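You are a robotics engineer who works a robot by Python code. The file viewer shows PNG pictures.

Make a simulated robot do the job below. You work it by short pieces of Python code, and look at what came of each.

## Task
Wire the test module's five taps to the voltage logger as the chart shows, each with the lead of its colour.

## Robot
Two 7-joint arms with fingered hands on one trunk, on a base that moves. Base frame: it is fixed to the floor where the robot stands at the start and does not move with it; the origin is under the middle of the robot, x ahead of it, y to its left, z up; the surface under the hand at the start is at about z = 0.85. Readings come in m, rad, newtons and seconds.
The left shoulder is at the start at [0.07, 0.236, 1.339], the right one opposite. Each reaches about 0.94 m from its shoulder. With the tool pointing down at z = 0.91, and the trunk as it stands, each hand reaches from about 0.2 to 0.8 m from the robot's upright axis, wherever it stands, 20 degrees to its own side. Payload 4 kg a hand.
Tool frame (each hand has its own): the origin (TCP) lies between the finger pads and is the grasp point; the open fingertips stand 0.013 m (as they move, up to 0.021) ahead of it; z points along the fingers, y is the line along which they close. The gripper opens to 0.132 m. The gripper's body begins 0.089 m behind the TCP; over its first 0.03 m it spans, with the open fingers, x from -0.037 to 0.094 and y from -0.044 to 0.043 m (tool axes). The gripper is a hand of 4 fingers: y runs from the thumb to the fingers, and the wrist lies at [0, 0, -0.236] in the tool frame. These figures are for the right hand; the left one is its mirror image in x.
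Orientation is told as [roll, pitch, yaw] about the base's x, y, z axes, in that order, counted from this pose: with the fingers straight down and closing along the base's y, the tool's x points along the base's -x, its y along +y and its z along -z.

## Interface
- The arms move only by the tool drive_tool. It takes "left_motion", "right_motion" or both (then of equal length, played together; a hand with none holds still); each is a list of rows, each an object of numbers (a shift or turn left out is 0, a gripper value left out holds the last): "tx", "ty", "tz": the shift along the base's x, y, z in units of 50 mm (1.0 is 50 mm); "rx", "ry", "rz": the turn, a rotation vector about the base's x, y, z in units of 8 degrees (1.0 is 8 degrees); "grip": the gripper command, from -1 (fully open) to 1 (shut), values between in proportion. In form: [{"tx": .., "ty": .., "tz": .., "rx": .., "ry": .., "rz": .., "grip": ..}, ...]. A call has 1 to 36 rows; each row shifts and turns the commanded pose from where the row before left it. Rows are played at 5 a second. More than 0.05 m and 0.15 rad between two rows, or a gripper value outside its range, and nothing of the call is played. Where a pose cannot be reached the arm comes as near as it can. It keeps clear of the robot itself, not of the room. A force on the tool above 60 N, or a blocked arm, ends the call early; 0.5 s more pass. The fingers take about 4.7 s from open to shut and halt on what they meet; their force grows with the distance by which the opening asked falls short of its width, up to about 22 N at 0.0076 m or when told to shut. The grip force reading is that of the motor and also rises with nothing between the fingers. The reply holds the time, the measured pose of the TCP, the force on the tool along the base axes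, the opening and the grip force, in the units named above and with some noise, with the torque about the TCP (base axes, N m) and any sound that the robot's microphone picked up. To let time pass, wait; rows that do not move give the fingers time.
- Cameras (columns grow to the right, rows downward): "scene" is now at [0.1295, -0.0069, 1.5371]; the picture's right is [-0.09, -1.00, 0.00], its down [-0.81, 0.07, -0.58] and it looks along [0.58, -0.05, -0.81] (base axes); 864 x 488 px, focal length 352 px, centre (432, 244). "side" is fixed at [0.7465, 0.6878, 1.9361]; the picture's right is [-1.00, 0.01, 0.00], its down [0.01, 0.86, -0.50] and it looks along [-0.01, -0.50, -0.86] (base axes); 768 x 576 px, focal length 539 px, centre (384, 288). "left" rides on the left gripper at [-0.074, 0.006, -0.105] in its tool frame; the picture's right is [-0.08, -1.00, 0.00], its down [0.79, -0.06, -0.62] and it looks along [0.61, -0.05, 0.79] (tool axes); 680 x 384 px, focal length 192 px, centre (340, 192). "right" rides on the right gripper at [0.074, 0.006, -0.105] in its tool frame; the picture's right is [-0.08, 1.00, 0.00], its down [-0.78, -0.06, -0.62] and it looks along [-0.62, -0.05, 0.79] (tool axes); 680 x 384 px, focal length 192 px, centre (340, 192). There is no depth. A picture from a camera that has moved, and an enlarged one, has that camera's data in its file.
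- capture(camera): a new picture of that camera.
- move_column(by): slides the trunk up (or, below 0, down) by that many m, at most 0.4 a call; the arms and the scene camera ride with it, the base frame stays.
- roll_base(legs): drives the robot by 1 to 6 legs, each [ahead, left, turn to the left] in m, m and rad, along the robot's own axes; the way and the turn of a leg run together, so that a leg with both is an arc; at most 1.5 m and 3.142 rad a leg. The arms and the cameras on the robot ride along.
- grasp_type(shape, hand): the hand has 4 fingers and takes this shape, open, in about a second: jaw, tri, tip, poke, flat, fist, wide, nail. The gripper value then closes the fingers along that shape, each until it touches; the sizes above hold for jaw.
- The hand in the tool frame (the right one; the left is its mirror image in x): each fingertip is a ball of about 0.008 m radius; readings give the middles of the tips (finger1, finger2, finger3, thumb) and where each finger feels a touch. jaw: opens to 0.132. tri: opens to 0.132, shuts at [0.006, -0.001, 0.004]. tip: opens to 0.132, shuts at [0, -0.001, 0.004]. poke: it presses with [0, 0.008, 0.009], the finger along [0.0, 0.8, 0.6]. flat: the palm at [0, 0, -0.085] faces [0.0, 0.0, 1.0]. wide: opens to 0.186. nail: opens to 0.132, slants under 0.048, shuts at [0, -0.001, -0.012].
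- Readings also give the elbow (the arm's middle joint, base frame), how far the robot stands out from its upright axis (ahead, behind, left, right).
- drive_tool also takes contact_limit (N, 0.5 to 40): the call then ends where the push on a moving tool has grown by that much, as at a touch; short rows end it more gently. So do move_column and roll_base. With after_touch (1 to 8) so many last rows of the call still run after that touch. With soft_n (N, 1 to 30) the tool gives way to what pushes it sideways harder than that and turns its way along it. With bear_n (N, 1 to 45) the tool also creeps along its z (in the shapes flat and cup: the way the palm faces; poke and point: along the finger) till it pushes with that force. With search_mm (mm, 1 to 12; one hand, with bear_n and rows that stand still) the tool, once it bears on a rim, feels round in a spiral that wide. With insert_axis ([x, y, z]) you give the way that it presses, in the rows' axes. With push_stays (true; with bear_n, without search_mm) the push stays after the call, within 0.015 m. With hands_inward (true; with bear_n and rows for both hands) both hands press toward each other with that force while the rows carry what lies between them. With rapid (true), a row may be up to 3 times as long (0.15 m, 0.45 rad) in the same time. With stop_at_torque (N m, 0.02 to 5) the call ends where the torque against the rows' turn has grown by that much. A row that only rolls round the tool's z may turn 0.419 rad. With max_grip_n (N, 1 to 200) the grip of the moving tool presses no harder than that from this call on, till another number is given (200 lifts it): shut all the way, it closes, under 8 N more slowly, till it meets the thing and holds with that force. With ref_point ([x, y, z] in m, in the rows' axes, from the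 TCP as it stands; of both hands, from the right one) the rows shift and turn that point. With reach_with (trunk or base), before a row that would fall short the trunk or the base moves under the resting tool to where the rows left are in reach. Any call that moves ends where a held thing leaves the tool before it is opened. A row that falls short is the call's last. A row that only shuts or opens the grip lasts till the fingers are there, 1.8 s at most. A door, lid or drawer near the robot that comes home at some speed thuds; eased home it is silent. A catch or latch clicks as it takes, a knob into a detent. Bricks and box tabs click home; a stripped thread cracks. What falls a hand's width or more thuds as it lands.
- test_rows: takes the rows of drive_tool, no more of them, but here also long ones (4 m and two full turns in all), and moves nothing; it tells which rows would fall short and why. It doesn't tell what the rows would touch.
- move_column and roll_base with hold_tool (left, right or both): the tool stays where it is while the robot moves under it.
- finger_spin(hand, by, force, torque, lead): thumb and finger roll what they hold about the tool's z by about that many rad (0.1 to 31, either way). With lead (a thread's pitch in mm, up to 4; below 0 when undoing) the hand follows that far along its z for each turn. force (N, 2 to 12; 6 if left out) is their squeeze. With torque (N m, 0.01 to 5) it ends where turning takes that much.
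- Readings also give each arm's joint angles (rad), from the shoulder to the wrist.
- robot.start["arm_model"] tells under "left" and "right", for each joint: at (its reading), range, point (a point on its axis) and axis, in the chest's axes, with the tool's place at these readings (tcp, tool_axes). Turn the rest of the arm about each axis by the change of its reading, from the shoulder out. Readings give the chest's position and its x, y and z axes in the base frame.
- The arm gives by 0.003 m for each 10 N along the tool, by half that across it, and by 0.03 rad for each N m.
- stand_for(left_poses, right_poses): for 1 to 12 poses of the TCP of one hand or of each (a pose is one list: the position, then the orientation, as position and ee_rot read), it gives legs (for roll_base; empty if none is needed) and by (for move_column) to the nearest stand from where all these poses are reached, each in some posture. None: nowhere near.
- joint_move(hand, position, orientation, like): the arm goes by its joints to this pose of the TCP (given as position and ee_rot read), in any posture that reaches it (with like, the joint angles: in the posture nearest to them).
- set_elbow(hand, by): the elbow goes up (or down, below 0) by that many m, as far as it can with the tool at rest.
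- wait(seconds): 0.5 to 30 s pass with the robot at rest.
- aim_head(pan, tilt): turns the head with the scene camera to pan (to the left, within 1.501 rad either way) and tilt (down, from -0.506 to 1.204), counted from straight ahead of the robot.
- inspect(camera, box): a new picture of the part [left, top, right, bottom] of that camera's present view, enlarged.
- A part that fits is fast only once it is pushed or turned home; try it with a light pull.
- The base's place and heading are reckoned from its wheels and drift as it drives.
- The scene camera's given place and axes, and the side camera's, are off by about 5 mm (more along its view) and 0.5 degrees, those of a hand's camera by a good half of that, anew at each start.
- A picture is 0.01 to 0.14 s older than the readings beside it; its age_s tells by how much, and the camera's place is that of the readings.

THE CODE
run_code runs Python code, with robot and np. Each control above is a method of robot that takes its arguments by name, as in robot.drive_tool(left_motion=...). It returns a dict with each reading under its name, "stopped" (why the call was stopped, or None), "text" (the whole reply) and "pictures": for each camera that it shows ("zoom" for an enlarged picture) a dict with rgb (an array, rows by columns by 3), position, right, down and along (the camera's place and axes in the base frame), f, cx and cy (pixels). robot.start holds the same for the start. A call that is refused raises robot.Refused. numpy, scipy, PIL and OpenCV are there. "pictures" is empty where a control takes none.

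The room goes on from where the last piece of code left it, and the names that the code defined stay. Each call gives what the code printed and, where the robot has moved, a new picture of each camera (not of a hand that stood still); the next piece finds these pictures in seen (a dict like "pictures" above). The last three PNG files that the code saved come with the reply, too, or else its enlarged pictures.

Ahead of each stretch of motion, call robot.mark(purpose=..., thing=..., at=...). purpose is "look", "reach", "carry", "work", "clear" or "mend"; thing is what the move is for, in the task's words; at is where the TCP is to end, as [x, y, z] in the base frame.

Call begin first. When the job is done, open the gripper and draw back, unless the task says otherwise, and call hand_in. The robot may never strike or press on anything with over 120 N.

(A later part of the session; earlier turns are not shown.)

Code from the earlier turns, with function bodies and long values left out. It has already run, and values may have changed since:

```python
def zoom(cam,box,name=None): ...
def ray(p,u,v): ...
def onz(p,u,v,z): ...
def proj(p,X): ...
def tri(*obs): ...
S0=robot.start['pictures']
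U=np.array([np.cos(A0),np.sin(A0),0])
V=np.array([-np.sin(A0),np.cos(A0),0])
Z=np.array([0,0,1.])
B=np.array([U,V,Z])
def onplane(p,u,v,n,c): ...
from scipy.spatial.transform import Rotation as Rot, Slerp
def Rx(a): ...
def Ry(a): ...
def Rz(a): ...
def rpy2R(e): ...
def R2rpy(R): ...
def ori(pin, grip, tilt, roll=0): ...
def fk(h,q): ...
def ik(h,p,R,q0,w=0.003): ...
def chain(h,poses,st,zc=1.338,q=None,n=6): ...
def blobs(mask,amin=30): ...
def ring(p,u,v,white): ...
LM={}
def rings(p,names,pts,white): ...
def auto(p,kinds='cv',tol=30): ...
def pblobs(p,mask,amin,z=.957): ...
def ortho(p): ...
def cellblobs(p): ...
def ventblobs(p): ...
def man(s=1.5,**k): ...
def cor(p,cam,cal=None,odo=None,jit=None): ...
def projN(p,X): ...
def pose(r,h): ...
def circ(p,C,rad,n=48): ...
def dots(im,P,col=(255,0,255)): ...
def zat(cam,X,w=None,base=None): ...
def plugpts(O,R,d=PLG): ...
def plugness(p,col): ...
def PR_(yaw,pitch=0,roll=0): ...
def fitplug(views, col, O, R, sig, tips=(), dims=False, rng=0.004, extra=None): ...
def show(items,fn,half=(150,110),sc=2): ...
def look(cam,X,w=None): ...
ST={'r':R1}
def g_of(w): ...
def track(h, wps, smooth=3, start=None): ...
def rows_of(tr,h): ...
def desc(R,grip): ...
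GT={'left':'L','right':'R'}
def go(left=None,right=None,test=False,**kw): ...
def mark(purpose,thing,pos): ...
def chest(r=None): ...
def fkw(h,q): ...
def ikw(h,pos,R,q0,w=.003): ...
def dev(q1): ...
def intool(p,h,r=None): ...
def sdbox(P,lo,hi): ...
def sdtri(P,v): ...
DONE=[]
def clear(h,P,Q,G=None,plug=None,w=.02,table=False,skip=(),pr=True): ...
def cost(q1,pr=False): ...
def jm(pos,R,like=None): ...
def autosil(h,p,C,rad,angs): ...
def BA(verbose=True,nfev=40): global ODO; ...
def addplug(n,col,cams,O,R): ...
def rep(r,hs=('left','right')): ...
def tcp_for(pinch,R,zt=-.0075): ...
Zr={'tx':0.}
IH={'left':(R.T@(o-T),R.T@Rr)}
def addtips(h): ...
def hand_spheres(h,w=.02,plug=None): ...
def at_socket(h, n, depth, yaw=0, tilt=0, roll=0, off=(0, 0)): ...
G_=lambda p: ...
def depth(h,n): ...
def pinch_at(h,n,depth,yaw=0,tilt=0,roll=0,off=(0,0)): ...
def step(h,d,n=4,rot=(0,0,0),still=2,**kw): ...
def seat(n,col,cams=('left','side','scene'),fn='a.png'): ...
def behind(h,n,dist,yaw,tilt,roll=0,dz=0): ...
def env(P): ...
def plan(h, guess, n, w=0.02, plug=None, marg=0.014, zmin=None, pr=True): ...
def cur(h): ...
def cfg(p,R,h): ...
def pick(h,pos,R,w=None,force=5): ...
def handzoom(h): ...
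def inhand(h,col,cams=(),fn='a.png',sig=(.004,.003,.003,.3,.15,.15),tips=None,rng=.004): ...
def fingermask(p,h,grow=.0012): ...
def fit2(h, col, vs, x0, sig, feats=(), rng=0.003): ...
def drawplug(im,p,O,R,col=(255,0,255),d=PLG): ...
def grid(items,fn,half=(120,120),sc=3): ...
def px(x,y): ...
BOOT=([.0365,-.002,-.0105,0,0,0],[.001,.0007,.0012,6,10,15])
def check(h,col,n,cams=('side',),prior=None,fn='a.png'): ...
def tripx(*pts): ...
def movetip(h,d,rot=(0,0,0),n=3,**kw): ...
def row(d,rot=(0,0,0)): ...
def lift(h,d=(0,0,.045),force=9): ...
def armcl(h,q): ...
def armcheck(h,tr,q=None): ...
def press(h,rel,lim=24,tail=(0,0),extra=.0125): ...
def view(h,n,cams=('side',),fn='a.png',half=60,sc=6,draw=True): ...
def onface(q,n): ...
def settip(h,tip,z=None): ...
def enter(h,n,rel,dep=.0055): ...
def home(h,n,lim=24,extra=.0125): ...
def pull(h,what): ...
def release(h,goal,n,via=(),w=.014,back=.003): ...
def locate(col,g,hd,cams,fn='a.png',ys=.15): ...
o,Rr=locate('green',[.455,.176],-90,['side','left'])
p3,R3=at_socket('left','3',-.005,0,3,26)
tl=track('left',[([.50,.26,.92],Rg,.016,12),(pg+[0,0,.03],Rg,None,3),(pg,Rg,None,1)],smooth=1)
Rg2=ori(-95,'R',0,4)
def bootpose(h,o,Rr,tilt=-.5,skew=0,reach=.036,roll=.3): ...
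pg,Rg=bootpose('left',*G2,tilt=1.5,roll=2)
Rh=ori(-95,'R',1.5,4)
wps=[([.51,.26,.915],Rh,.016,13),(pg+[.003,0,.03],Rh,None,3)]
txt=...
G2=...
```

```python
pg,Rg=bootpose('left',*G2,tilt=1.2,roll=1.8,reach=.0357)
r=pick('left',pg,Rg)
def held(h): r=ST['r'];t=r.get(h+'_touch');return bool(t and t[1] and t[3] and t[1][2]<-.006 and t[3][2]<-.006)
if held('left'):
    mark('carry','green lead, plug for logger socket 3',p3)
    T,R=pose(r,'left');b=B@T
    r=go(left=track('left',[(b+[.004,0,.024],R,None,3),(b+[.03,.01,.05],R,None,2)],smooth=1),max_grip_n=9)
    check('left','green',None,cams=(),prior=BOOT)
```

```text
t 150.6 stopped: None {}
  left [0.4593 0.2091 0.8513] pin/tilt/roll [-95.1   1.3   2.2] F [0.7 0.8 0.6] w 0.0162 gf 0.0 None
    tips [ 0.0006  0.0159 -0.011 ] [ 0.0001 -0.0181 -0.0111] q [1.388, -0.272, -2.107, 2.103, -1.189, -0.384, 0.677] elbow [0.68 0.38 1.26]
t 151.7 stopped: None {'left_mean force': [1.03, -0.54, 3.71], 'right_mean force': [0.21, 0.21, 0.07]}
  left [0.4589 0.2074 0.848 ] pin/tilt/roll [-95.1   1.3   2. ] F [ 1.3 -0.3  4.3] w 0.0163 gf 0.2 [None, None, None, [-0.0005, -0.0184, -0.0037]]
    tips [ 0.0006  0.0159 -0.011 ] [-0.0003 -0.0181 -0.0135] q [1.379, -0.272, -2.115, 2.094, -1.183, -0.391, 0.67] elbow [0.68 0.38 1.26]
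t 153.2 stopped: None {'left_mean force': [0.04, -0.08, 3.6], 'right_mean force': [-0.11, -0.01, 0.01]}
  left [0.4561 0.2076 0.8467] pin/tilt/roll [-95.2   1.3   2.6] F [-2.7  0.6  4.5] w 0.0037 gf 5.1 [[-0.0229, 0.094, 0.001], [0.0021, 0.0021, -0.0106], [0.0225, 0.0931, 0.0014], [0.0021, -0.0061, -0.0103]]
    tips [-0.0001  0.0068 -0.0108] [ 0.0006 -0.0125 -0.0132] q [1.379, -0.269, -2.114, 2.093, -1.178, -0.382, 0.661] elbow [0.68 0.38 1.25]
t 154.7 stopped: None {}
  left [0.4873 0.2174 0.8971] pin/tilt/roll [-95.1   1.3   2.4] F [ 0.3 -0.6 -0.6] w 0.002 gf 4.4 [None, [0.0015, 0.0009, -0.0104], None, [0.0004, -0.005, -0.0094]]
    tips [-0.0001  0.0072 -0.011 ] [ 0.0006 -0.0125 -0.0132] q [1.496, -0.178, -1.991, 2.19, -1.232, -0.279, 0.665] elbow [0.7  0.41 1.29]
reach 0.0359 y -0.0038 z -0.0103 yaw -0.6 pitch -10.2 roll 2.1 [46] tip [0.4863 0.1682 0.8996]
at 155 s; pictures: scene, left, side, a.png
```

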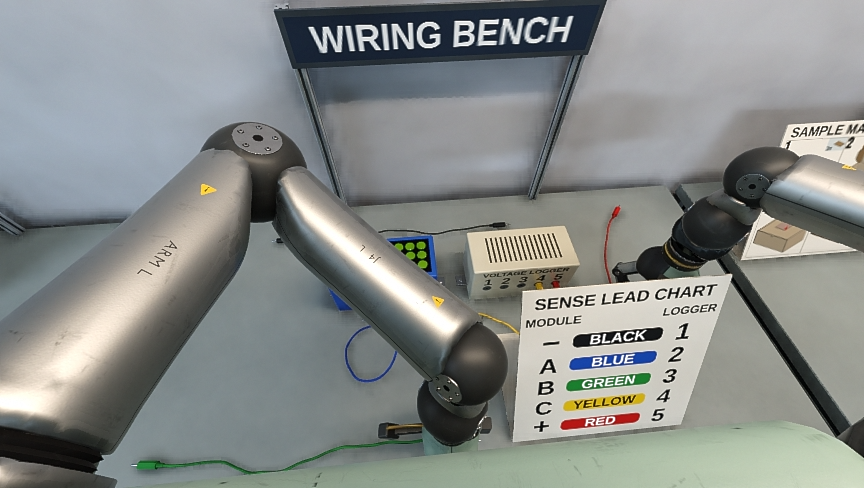

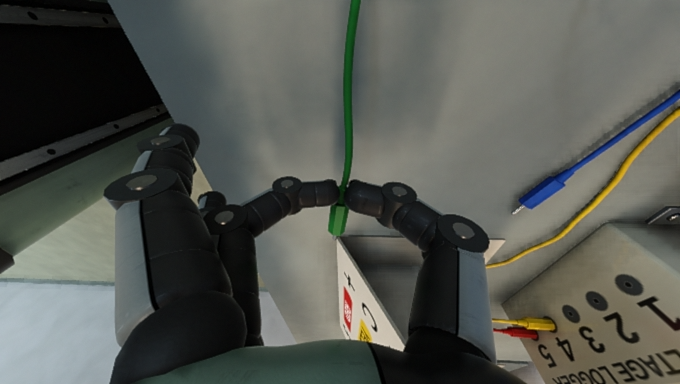

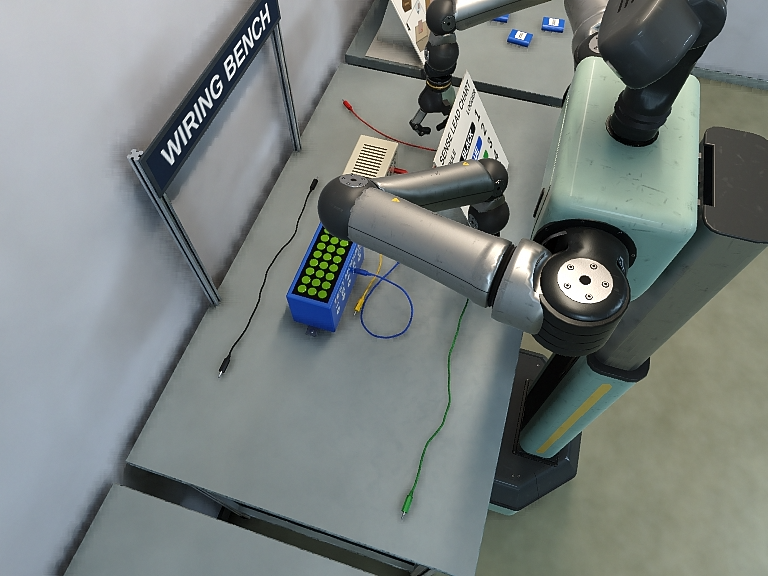

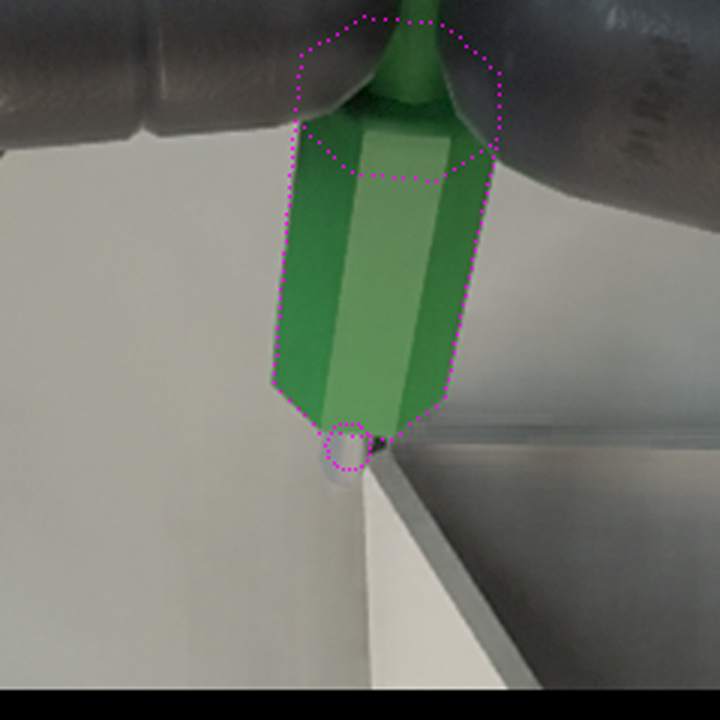

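```python
FE={'tip':(.0123,0,0),'apex':(.014,0,0),'rear':(-.03,0,.006),'front':(0,0,.006)}
def refit(h,col,n=None,prior=None,**k):
    feats=[]
    for a,q in k.items():
        i,u,v=px(*q);feats.append((i,FE[a.rstrip('0123456789')],u,v))
    o,Rr=fit2(h,col,ST['vs'],*(prior or ([.0355,-.002,-.0103,0,-2,0],[.002,.001,.0008,6,10,15])),feats=feats)
    if n: depth(h,n)
    grid([(p,o,Rr,o) for p in ST['vs']],'a.png')
refit('left','green',rear=(407,132),tip=(346,465),front=(360,433))
p3,R3=at_socket('left','3',-.006,0,4.5,29)
wp=plan('left',[cur('left'),[.58,.25,.92,-40,0,10],[.68,.18,.925,-5,0,25],[.695,.09,.92,0,2,29],cfg(p3,R3,'left')],24,plug=IH['left'])
tl=track('left',wp,smooth=1);clear('left',*tl,plug=IH['left'],table=True);armcheck('left',tl);go(left=tl,test=True)
pe,_=at_socket('left','3',.015,0,4.5,29);clear('left',[B.T@pe],[R3],plug=IH['left'],skip=('pin','plug'))
```

```text
reach 0.0334 y -0.0041 z -0.0088 yaw -1.5 pitch -4.9 roll 0.5 [46] tip [0.4862 0.1703 0.9028]
[[  0.4873   0.2174   0.8971 -95.1      1.3      2.4      0.0396]
 [  0.5139   0.2105   0.8992 -84.9958   1.4609   5.1251   0.0453]
 [  0.5405   0.2035   0.9012 -74.8925   1.6224   7.8502   0.0414]
 [  0.5668   0.1962   0.9034 -64.7932   1.7854  10.5754   0.0261]
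 [  0.5927   0.1882   0.9057 -54.6961   1.9521  13.3007   0.0139]
 [  0.6174   0.1788   0.9085 -44.6349   2.127   16.0261   0.0273]
 [  0.6412   0.1685   0.9112 -34.7038   2.3114  18.7241   0.0344]
 [  0.6635   0.157    0.9136 -25.0869   2.5148  21.343    0.0247]
 [  0.6829   0.1431   0.9151 -16.1455   2.7543  23.7952   0.0206]
 [  0.6947   0.1234   0.914   -8.8734   3.0926  25.8061   0.0133]
 [  0.6947   0.0947   0.9087  -4.7436   3.5773  27.0889   0.0151]
 [  0.6927   0.0628   0.9016  -1.9246   4.0948  28.0994   0.0141]
 [  0.704    0.0296   0.8939   0.       4.5     29.       0.0063]]
left clear {'module': (0.0286, 'palm', 16), 'logger': (0.0063, 'pin', 24), 'board': (0.014, 'cam', 21), 'rib1': (0.0074, 'cam', 24), 'plug4': (0.013, 'finger', 24), 'plug5': (0.0178, 'idle', 24)}
arm clearance 0.018 ik err 0.000 [ 1.24 -0.01 -1.73  1.54 -0.86 -0.35  1.39] elbow [0.6866 0.4608 1.2175]
24 every row is in reach
left fingertips at the last pose, as now bent (base frame): [[0.634, -0.255, 0.933], [0.679, -0.19, 0.906], [0.679, -0.267, 0.935], [0.684, -0.174, 0.898]]
left clear {'logger': (0.0001, 'palm', 0), 'rib1': (0.0096, 'cam', 0), 'plug4': (0.0099, 'finger', 0), 'plug5': (0.0178, 'idle', 0)}
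at 155 s; pictures: scene, side, a.png
```

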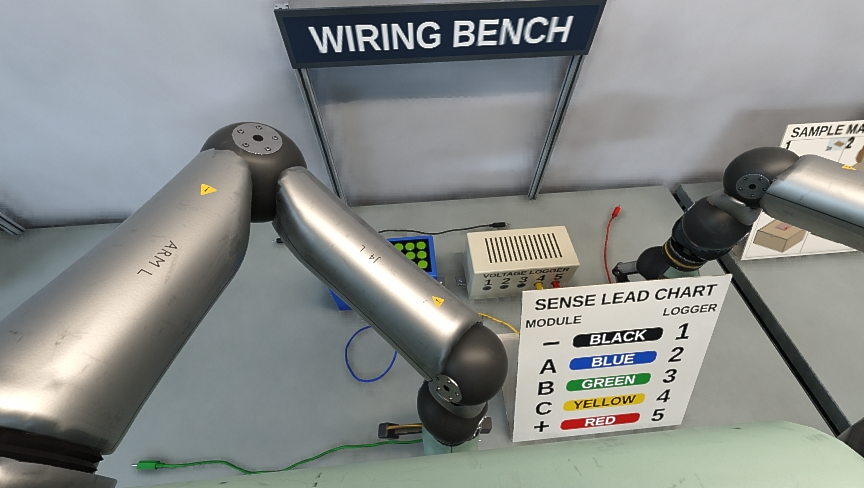

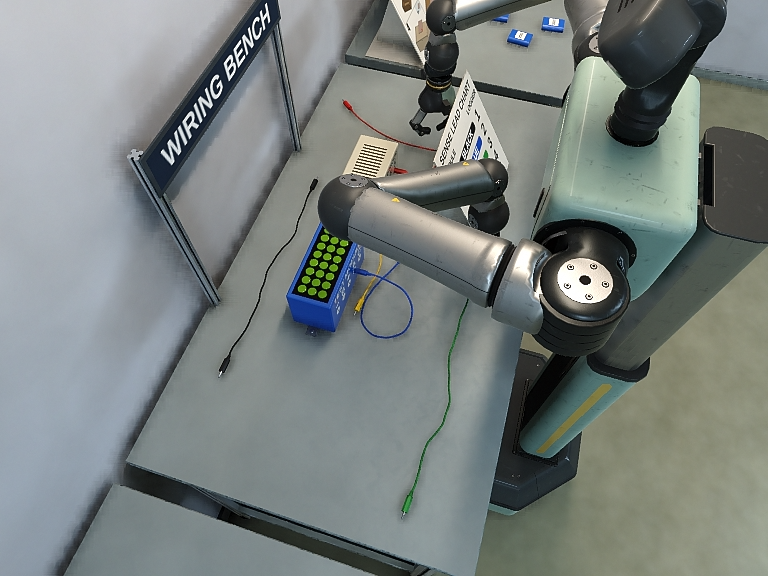

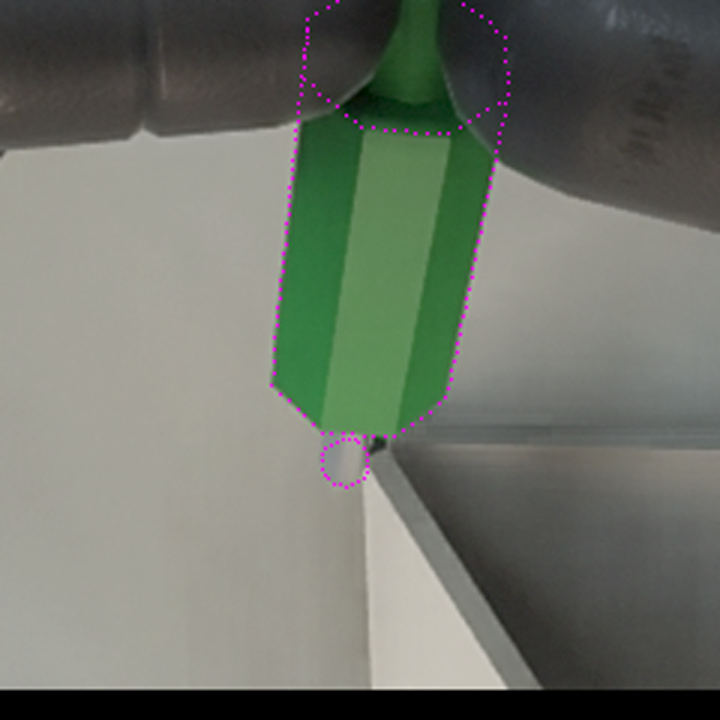

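```python
p3,R3=at_socket('left','3',-.006,.5,6.5,30)
wp=plan('left',[cur('left'),[.58,.25,.92,-40,0,10],[.68,.18,.925,-5,0,25],[.695,.09,.92,0,2,29],cfg(p3,R3,'left')],24,plug=IH['left'],marg=.016,pr=False)
tl=track('left',wp,smooth=1);b=clear('left',*tl,plug=IH['left'],table=True)
if min(v[0] for v in b.values())>.004:
    r=go(left=tl,max_grip_n=13)
    check('left','green','3',cams=('right','side'))
```

```text
left clear {'module': (0.0283, 'palm', 16), 'logger': (0.0063, 'pin', 24), 'board': (0.0137, 'wrist', 24), 'rib1': (0.0054, 'cam', 24), 'plug4': (0.0115, 'finger', 24), 'plug5': (0.0184, 'idle', 24)}
t 159.9 stopped: None {}
  left [0.7048 0.0293 0.8917] pin/tilt/roll [ 0.8  6.3 29.9] F [ 1.  -0.1  0.8] w 0.0017 gf 6.1 [None, [0.0006, 0.0018, -0.0098], None, [0.0011, -0.0049, -0.0104]]
    tips [-0.0001  0.0072 -0.011 ] [ 0.0006 -0.0125 -0.0132] q [1.23, -0.002, -1.738, 1.585, -0.838, -0.421, 1.408] elbow [0.69 0.47 1.21]
reach 0.0338 y -0.0030 z -0.0087 yaw -2.7 pitch -2.1 roll -4.9 [51, 0, 0] tip [0.7513 0.0366 0.9018]
  tip in socket (mm) [-5.4  0.4  1.9] pinch [-53.   -0.   -2.2] torque [ 0.01  0.   -0.01]
at 160 s; pictures: scene, left, side
```

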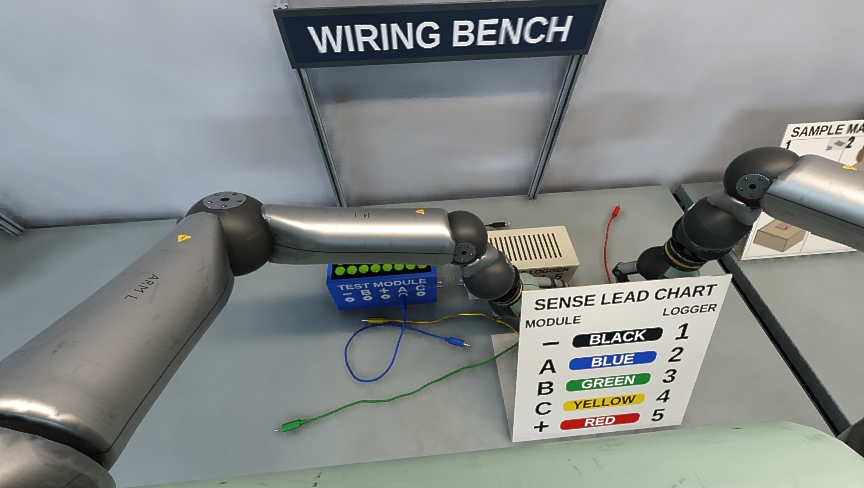

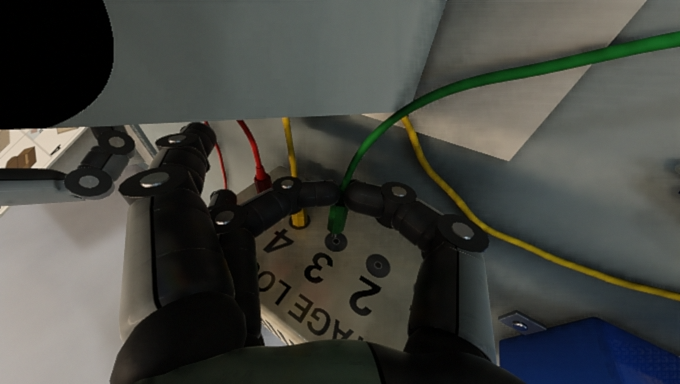

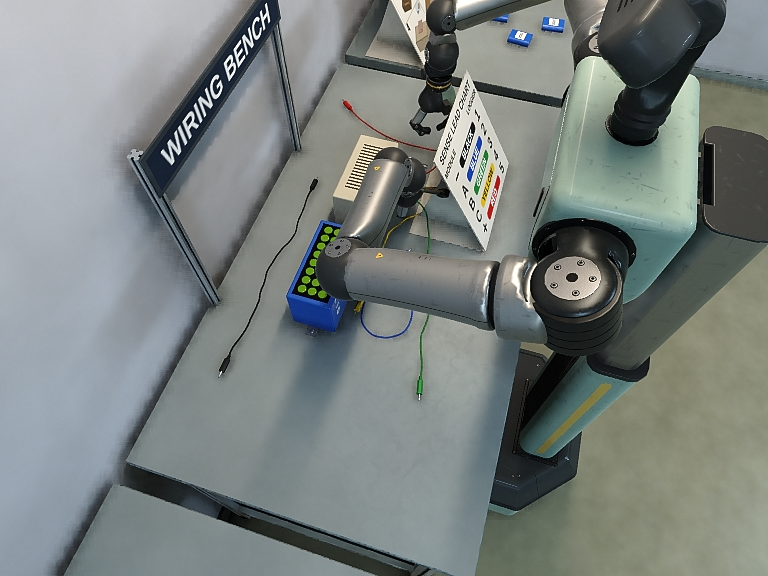

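```python
def view(h,n,cams,fn='a.png',half=90,sc=4,draw=False):
    T,R=pose(ST['r'],h);o,Rr=T+R@IH[h][0],R@IH[h][1];vs=[look(c,o+Rr[:,0]*.01) for c in cams];ST['vs']=vs;t=np.linspace(0,6.28,24)
    for p in vs:
        p['rgb']=p['rgb'].copy();dots(p['rgb'],projN(p,LM[n]+.009*(np.outer(np.cos(t),V)+np.outer(np.sin(t),Z))),(0,255,255))
    depth(h,n);grid([(p,o if draw else o+Z*.2,Rr,o+Rr[:,0]*.009) for p in vs],fn,(half,half),sc)
view('left','3',('left','right'))
```

```text
tip in socket (mm) [-5.4  0.4  1.9] pinch [-53.   -0.   -2.2] torque [ 0.01  0.   -0.01]
at 160 s; pictures: a.png
```

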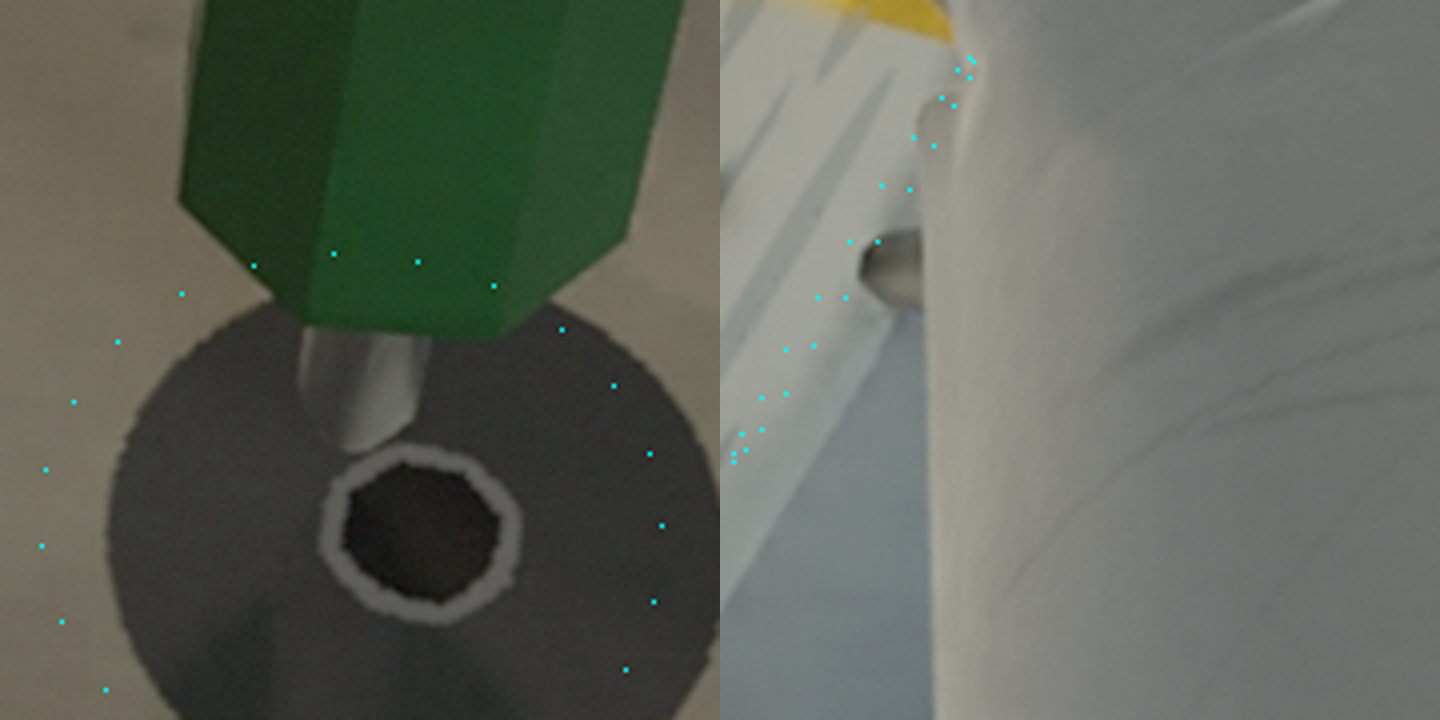

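```python
T,R=pose(ST['r'],'left');o,Rr=T+R@IH['left'][0],R@IH['left'][1]
grid([(p,o+Z*.2,Rr,o+Rr[:,0]*.016) for p in ST['vs']],'a.png',(120,120),3)
for c_ in ('left','right'):
    print([np.round(intool(ortho(robot.capture(camera=c_)['pictures'][c_]),c_)['position'],4) for k in range(2)])
```

```text
[array([-0.0735,  0.0049, -0.1044]), array([-0.0735,  0.0049, -0.1044])]
[array([ 0.0749,  0.0044, -0.1058]), array([ 0.0749,  0.0044, -0.1058])]
at 160 s; pictures: a.png
```

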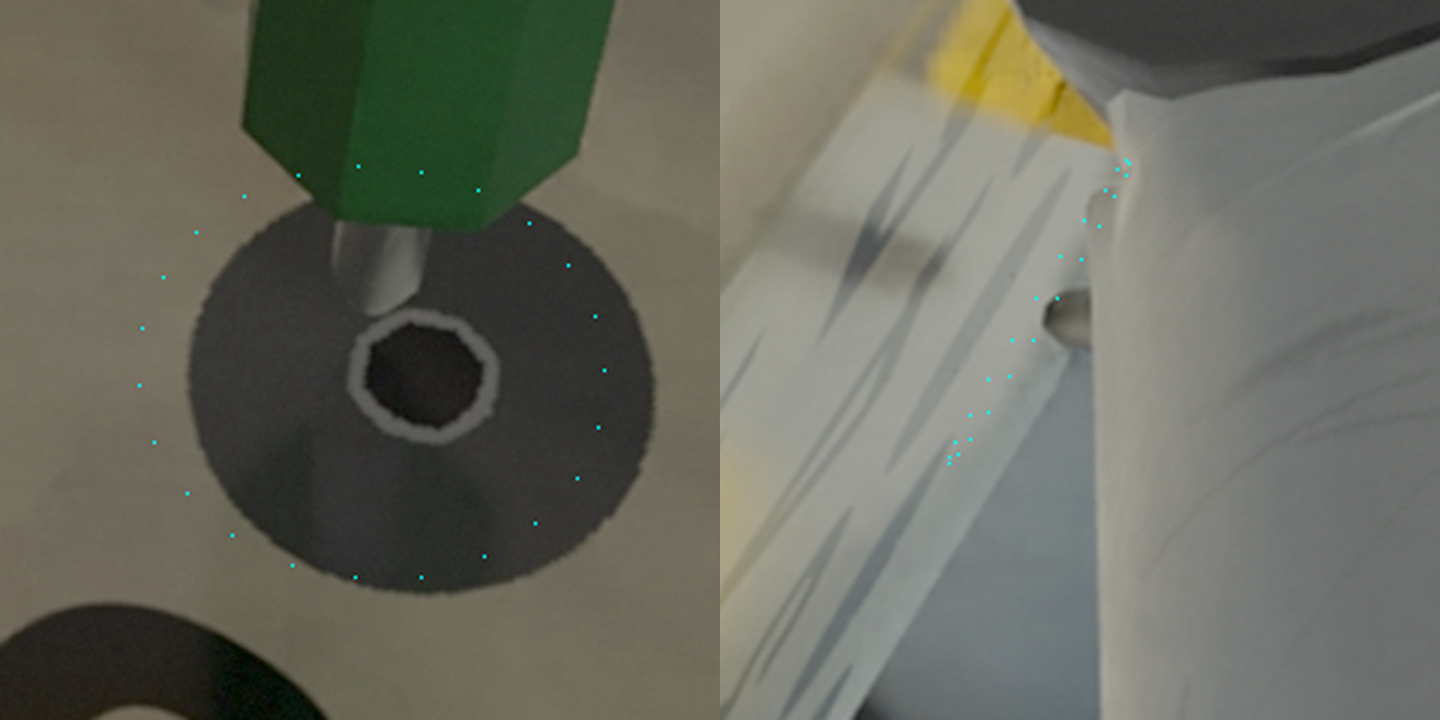

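```python
def relpos(n,*pairs,u=None):
    obs=[]
    for tip,sock in pairs:
        i,a,b=px(*sock);p=dict(ST['vs'][i]);o,d=ray(p,a,b);w=LM[n]-o;p['position']=o+w-d*(w@d);obs.append((p,*px(*tip)[1:]))
    if len(obs)==1: X=onplane(*obs[0],U,LM[n]@U+u);e=None
    else: X,e=tri(*obs)
    rel=B@(X-LM[n]);print('tip from socket (mm)',np.round(rel*1000,1),e);return rel
def adopt(h,n,rel):
    T,R=pose(ST['r'],h);settip(h,R.T@(LM[n]+B.T@rel-T));a=B@R@IH[h][1][:,0];print('plug heading/pitch',np.degrees([a[1],a[2]]),IH[h][0])
MOUNT={}
for h in ('left','right'):
    q=intool(ortho(S0[h]),h,robot.start);MOUNT[h]=(np.array([.074 if h=='right' else -.074,.006,-.105]),np.array([q['right'],q['down'],q['along']]).T)
def onmount(p,h):
    T,R=pose(ST['r'],h);q=dict(p);q['position']=T+R@MOUNT[h][0];q['right'],q['down'],q['along']=(R@MOUNT[h][1]).T;return q
_hz=handzoom
def handzoom(h): return onmount(_hz(h),h)
rel=relpos('3',((373,303),(422,377)),((1046,318),(978,319)))
adopt('left','3',rel)
mark('work','green lead, plug into logger socket 3',p3+[.02,0,0])
r=movetip('left',np.array([-.0015,0,0])-rel,n=3,still=0,contact_limit=3)
def view(h,n,cams,fn='a.png',half=120,sc=3):
    vs=[look(c,LM[n]-U*.003) for c in cams];ST['vs']=vs;depth(h,n)
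    grid([(p,LM[n]+Z*.3,np.eye(3),LM[n]-U*.002) for p in vs],fn,(half,half),sc)
view('left','3',('left','right'))
```

```text
tip from socket (mm) [-3.3 -2.4  0.1] [0.0001, 0.0001]
plug heading/pitch [-2.7881  2.6206] [ 0.0356 -0.0003 -0.0051]
t 160.7 stopped: None {}
  left [0.7073 0.0317 0.8916] pin/tilt/roll [ 0.7  6.4 30. ] F [-0.3 -0.3 -1.1] w 0.0017 gf 5.9 [None, [0.0014, 0.0014, -0.0095], None, [0.001, -0.0048, -0.0099]]
    tips [-0.0001  0.0072 -0.011 ] [ 0.0006 -0.0125 -0.0132] q [1.23, 0.005, -1.738, 1.587, -0.834, -0.419, 1.405] elbow [0.69 0.47 1.21]
  tip in socket (mm) [-0.8 -0.1 -0. ] pinch [-50.5   2.4  -2.3] torque [ 0.01  0.01 -0.03]
at 161 s; pictures: scene, side, a.png
```

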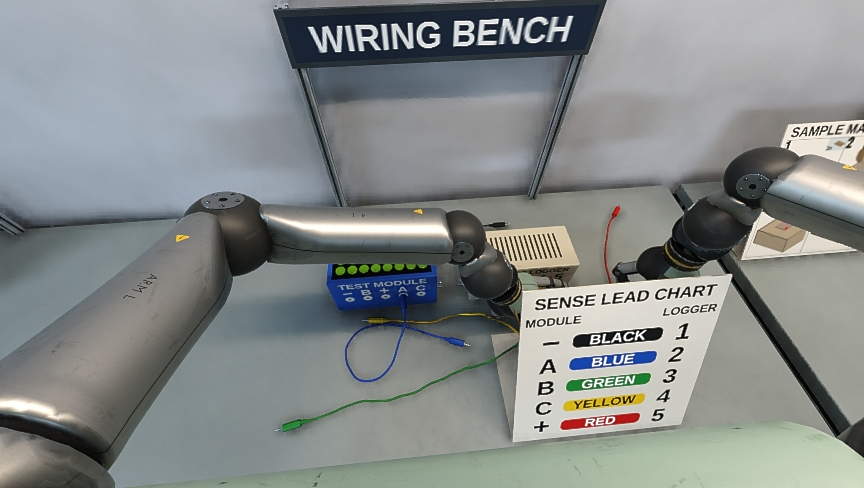

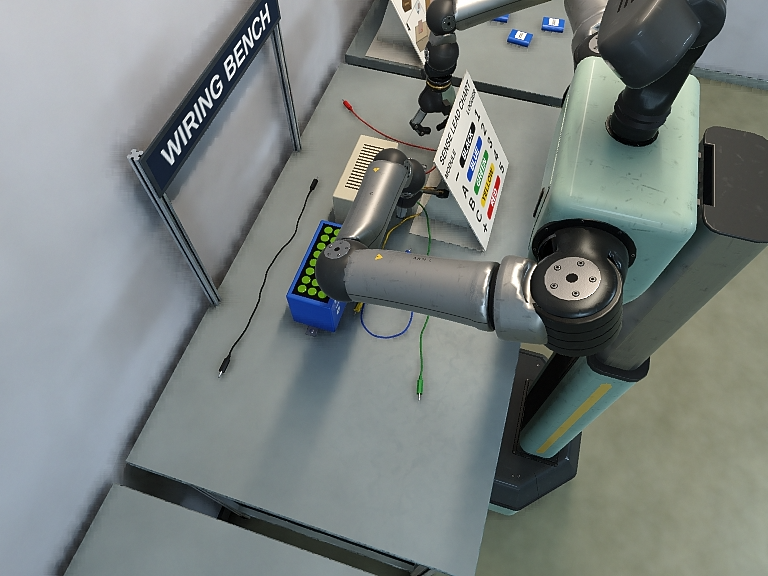

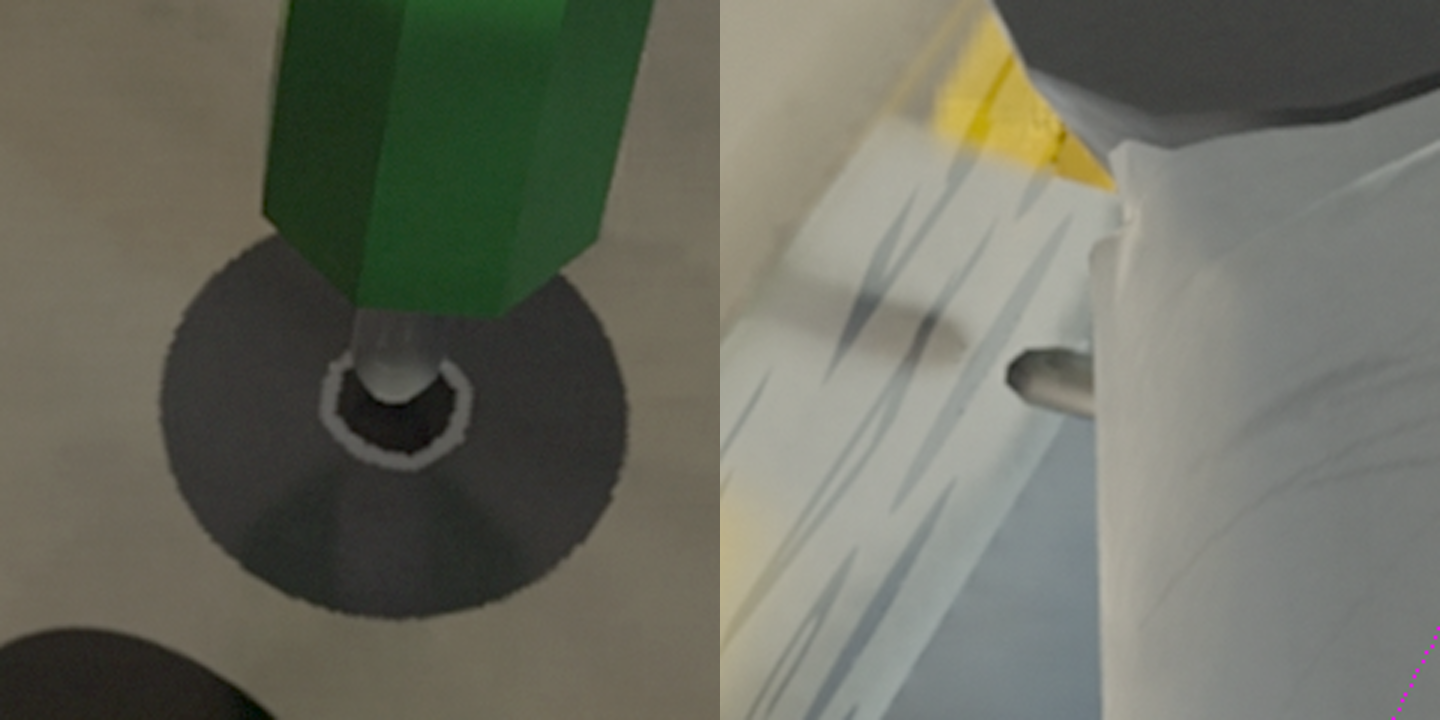

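```python
def home(h,n,lim=25,extra=.0125,k_=.6):
    T,R=pose(ST['r'],h);O,Rp=IH[h];k=B@(T+R@(O-Rp[:,0]*(O[0]/Rp[0,0]))-LM[n]);d=B@(T+R@(O+Rp[:,0]*.014)-LM[n])
    F=(B@np.array(ST['r'][h+'_contact_force']))[0];go_=.014-d[0]+extra+F*.00056;lat=-(k[1:]-d[1:])*k_
    rows=[{**row([.0012,lat[0]/4,lat[1]/4]),'grip':1.}]*4+[row([(go_-.0048)/9,0,0])]*9+[Zr]*2
    r=robot.drive_tool(**{h+'_motion':rows},contact_limit=lim,max_grip_n=13);rep(r,[h]);depth(h,n);return r
rel=relpos('3',((392,388),(396,401)),((1008,376),(982,364)))
d=enter('left','3',rel)
if d[0]>.0025: r=home('left','3',k_=.5)
```

```text
tip from socket (mm) [-1.5 -0.1  0.4] [0.0001, 0.0001]
t 162.8 stopped: None {}
  left [0.7122 0.0313 0.8902] pin/tilt/roll [ 0.7  6.4 30. ] F [-2.7  0.4 -0.2] w 0.0013 gf 12.0 [None, [0.001, 0.0022, -0.0104], None, [0.0011, -0.0054, -0.0105]]
    tips [-0.0001  0.0072 -0.011 ] [ 0.0006 -0.0125 -0.0132] q [1.232, 0.005, -1.737, 1.571, -0.831, -0.405, 1.391] elbow [0.69 0.47 1.21]
  tip in socket (mm) [ 4.2 -0.5 -1.4] pinch [-45.6   2.   -3.7] torque [-0.01 -0.01  0.  ]
t 166.0 stopped: None {'left_mean force': [-19.64, 10.04, 0.13], 'right_mean force': [0.37, -0.29, 0.17], 'heard': 'snap'}
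  left [0.7217 0.0295 0.8912] pin/tilt/roll [ 0.4  5.9 30. ] F [-22.5   2.9   0.4] w 0.0007 gf 12.6 [None, [0.0006, 0.0013, -0.0101], None, [0.0041, -0.0059, -0.0076]]
    tips [ 0.0002  0.0051 -0.0113] [-0.0006 -0.011  -0.0137] q [1.234, -0.003, -1.726, 1.517, -0.831, -0.36, 1.358] elbow [0.69 0.47 1.21]
  tip in socket (mm) [13.7 -2.7 -0.7] pinch [-36.    0.2  -2.7] torque [ 0.  -0.1  0.2]
at 166 s; pictures: scene, left, side
```

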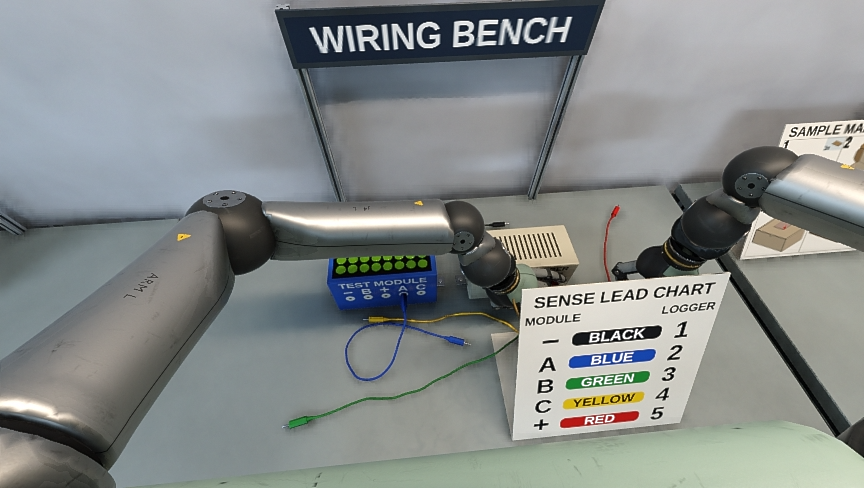

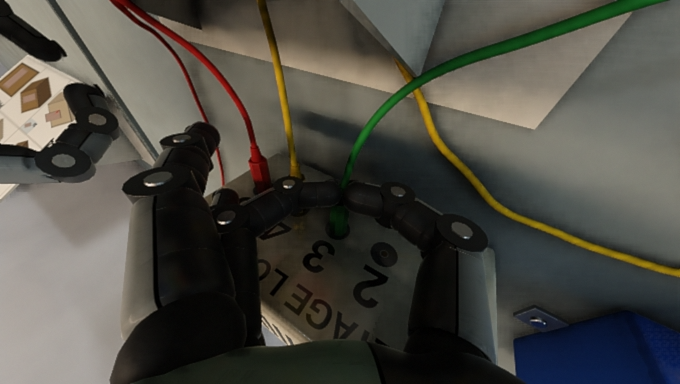

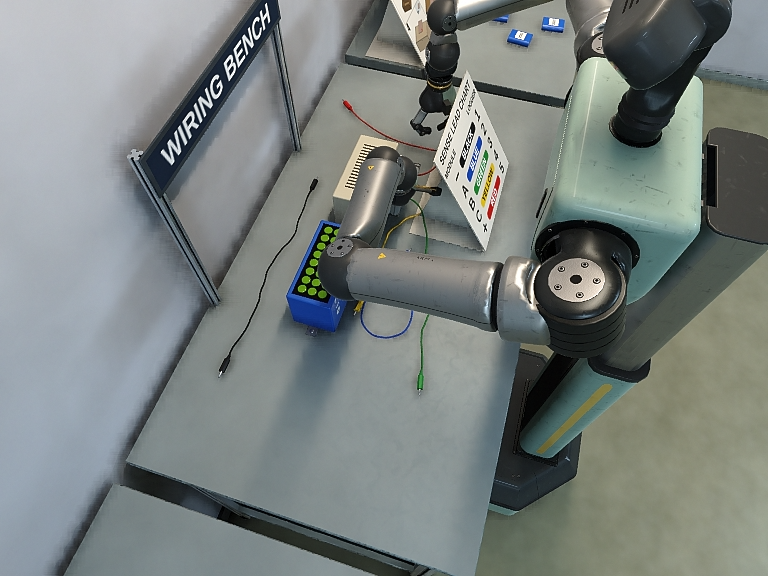

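```python
if pull('left','green lead, plug in logger socket 3')>1.5:
    DONE.append('3')
    g=B@onz(cor(robot.capture(camera='scene')['pictures']['scene'],'scene'),465,344,.856);print(g)
    B2=locate('blue',g[:2],-108,['scene'],'b.png');pb,Rb=bootpose('left',*B2,tilt=1,reach=.036)
    clear('left',[B.T@pb],[Rb],w=.016)
    tl=release('left',cfg(pb+[0,0,.03],Rb,'left'),21,via=[[.70,.10,.935,-5,3,25],[.68,.18,.925,-50,1,12]],w=.016)
    print(max(Rot.from_matrix(a@b.T).magnitude() for a,b in zip(tl[1][1:],tl[1])));go(left=tl,test=True)
```

```text
t 167.7 stopped: None {'left_mean force': [3.08, -0.36, 0.91], 'right_mean force': [0.01, 0.03, -0.3]}
  left [0.7211 0.0309 0.8931] pin/tilt/roll [ 0.8  6.5 29.9] F [ 3.9 -0.7  0.6] w 0.0 gf 13.3 [None, [0.0014, 0.0008, -0.0103], None, [0.0008, -0.0052, -0.01]]
    tips [ 0.0002  0.0051 -0.0113] [-0.0006 -0.011  -0.0137] q [1.23, 0.003, -1.723, 1.548, -0.838, -0.394, 1.375] elbow [0.69 0.47 1.21]
pull [3.0394 0.6147 0.91  ]
[0.6602 0.1646 0.856 ]
blue front [0.6599 0.1667 0.856 ] yaw -111.2 pitch 0.1 roll -1.9 [88] 
blue front [0.6599 0.1667 0.856 ] yaw -111.3 pitch 0.1 roll -0.1 [88] 
left clear {}
left clear {'module': (0.0139, 'thumb', 17), 'logger': (0.005, 'idle', 1), 'board': (0.026, 'wrist', 3), 'rib1': (0.0076, 'cam', 1), 'plug4': (0.0106, 'finger', 1), 'plug3': (0.0023, 'finger', 0), 'table': (0.0288, 'thumb', 1)}
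arm clearance 0.026 ik err 0.000 [ 1.62 -0.07 -2.1   1.76 -1.02 -0.03 -0.15] elbow [0.7062 0.4459 1.3363]
0.1530610407562725
25 every row is in reach
left fingertips at the last pose, as now bent (base frame): [[0.652, 0.05, 0.874], [0.693, -0.014, 0.889], [0.623, 0.014, 0.874], [0.706, -0.024, 0.891]]
at 168 s; pictures: scene, side, b.png
```

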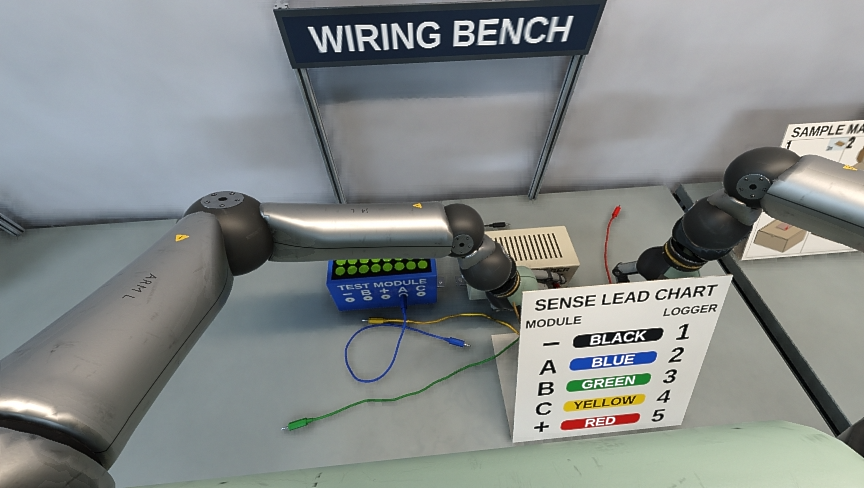

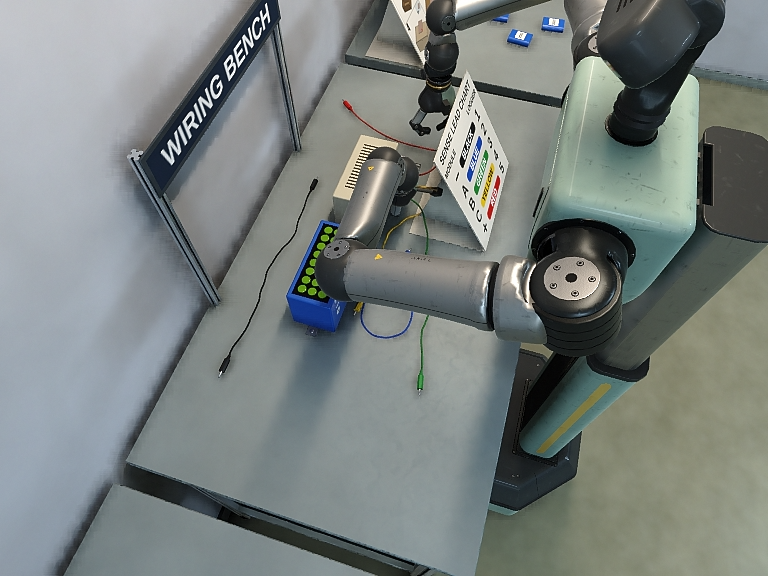

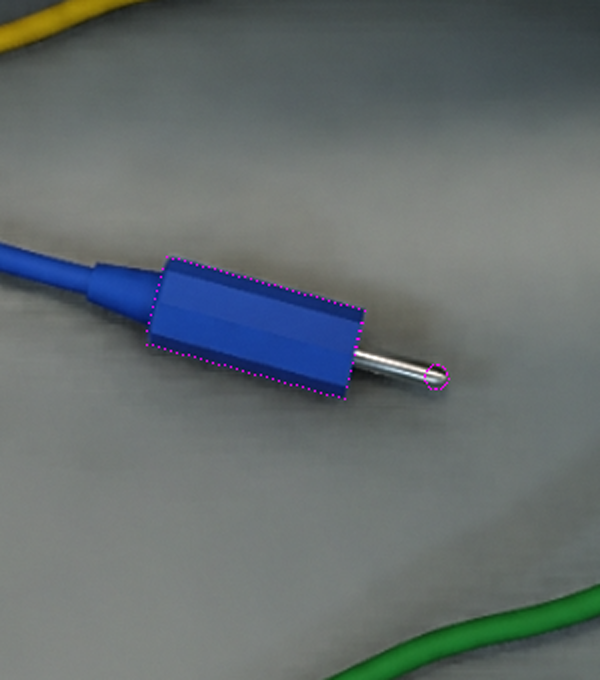

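```python
tl=release('left',cfg(pb+[0,0,.03],Rb,'left'),23,via=[[.70,.10,.935,-5,3,25],[.68,.18,.925,-50,1,12]],w=.016)
def split(tr,k): return tuple(a[:k+1] for a in tr),tuple(a[k:] for a in tr)
mark('reach','blue lead, plug for the logger',pb)
r=go(left=tl)
B2=locate('blue',(B@B2[0])[:2],-111.3,['left'],'a.png')
it=seat('3','green',('scene','right'),'b.png')
```

```text
left clear {'module': (0.0139, 'thumb', 13), 'logger': (0.005, 'idle', 1), 'board': (0.026, 'wrist', 3), 'rib1': (0.0076, 'cam', 1), 'plug4': (0.0106, 'finger', 1), 'plug3': (0.0023, 'finger', 0), 'table': (0.0288, 'thumb', 1)}
arm clearance 0.026 ik err 0.000 [ 1.62 -0.07 -2.1   1.76 -1.02 -0.03 -0.15] elbow [0.7062 0.4459 1.3363]
t 174.2 stopped: None {}
  left [0.6682 0.2005 0.8781] pin/tilt/roll [-111.7    0.6   -0. ] F [-0.2  0.3 -0.1] w 0.0159 gf 0.0 None
    tips [ 0.0011  0.0156 -0.0111] [-0.0002 -0.0183 -0.0115] q [1.63, -0.079, -2.103, 1.772, -1.019, -0.045, -0.129] elbow [0.7  0.44 1.34]
blue front [0.6606 0.1683 0.856 ] yaw -111.1 pitch -0.1 roll 0.6 [90] 
blue front [0.6606 0.1683 0.856 ] yaw -111.1 pitch -0.3 roll 0.0 [90]
at 174 s; pictures: scene, left, side, a.png, b.png
```

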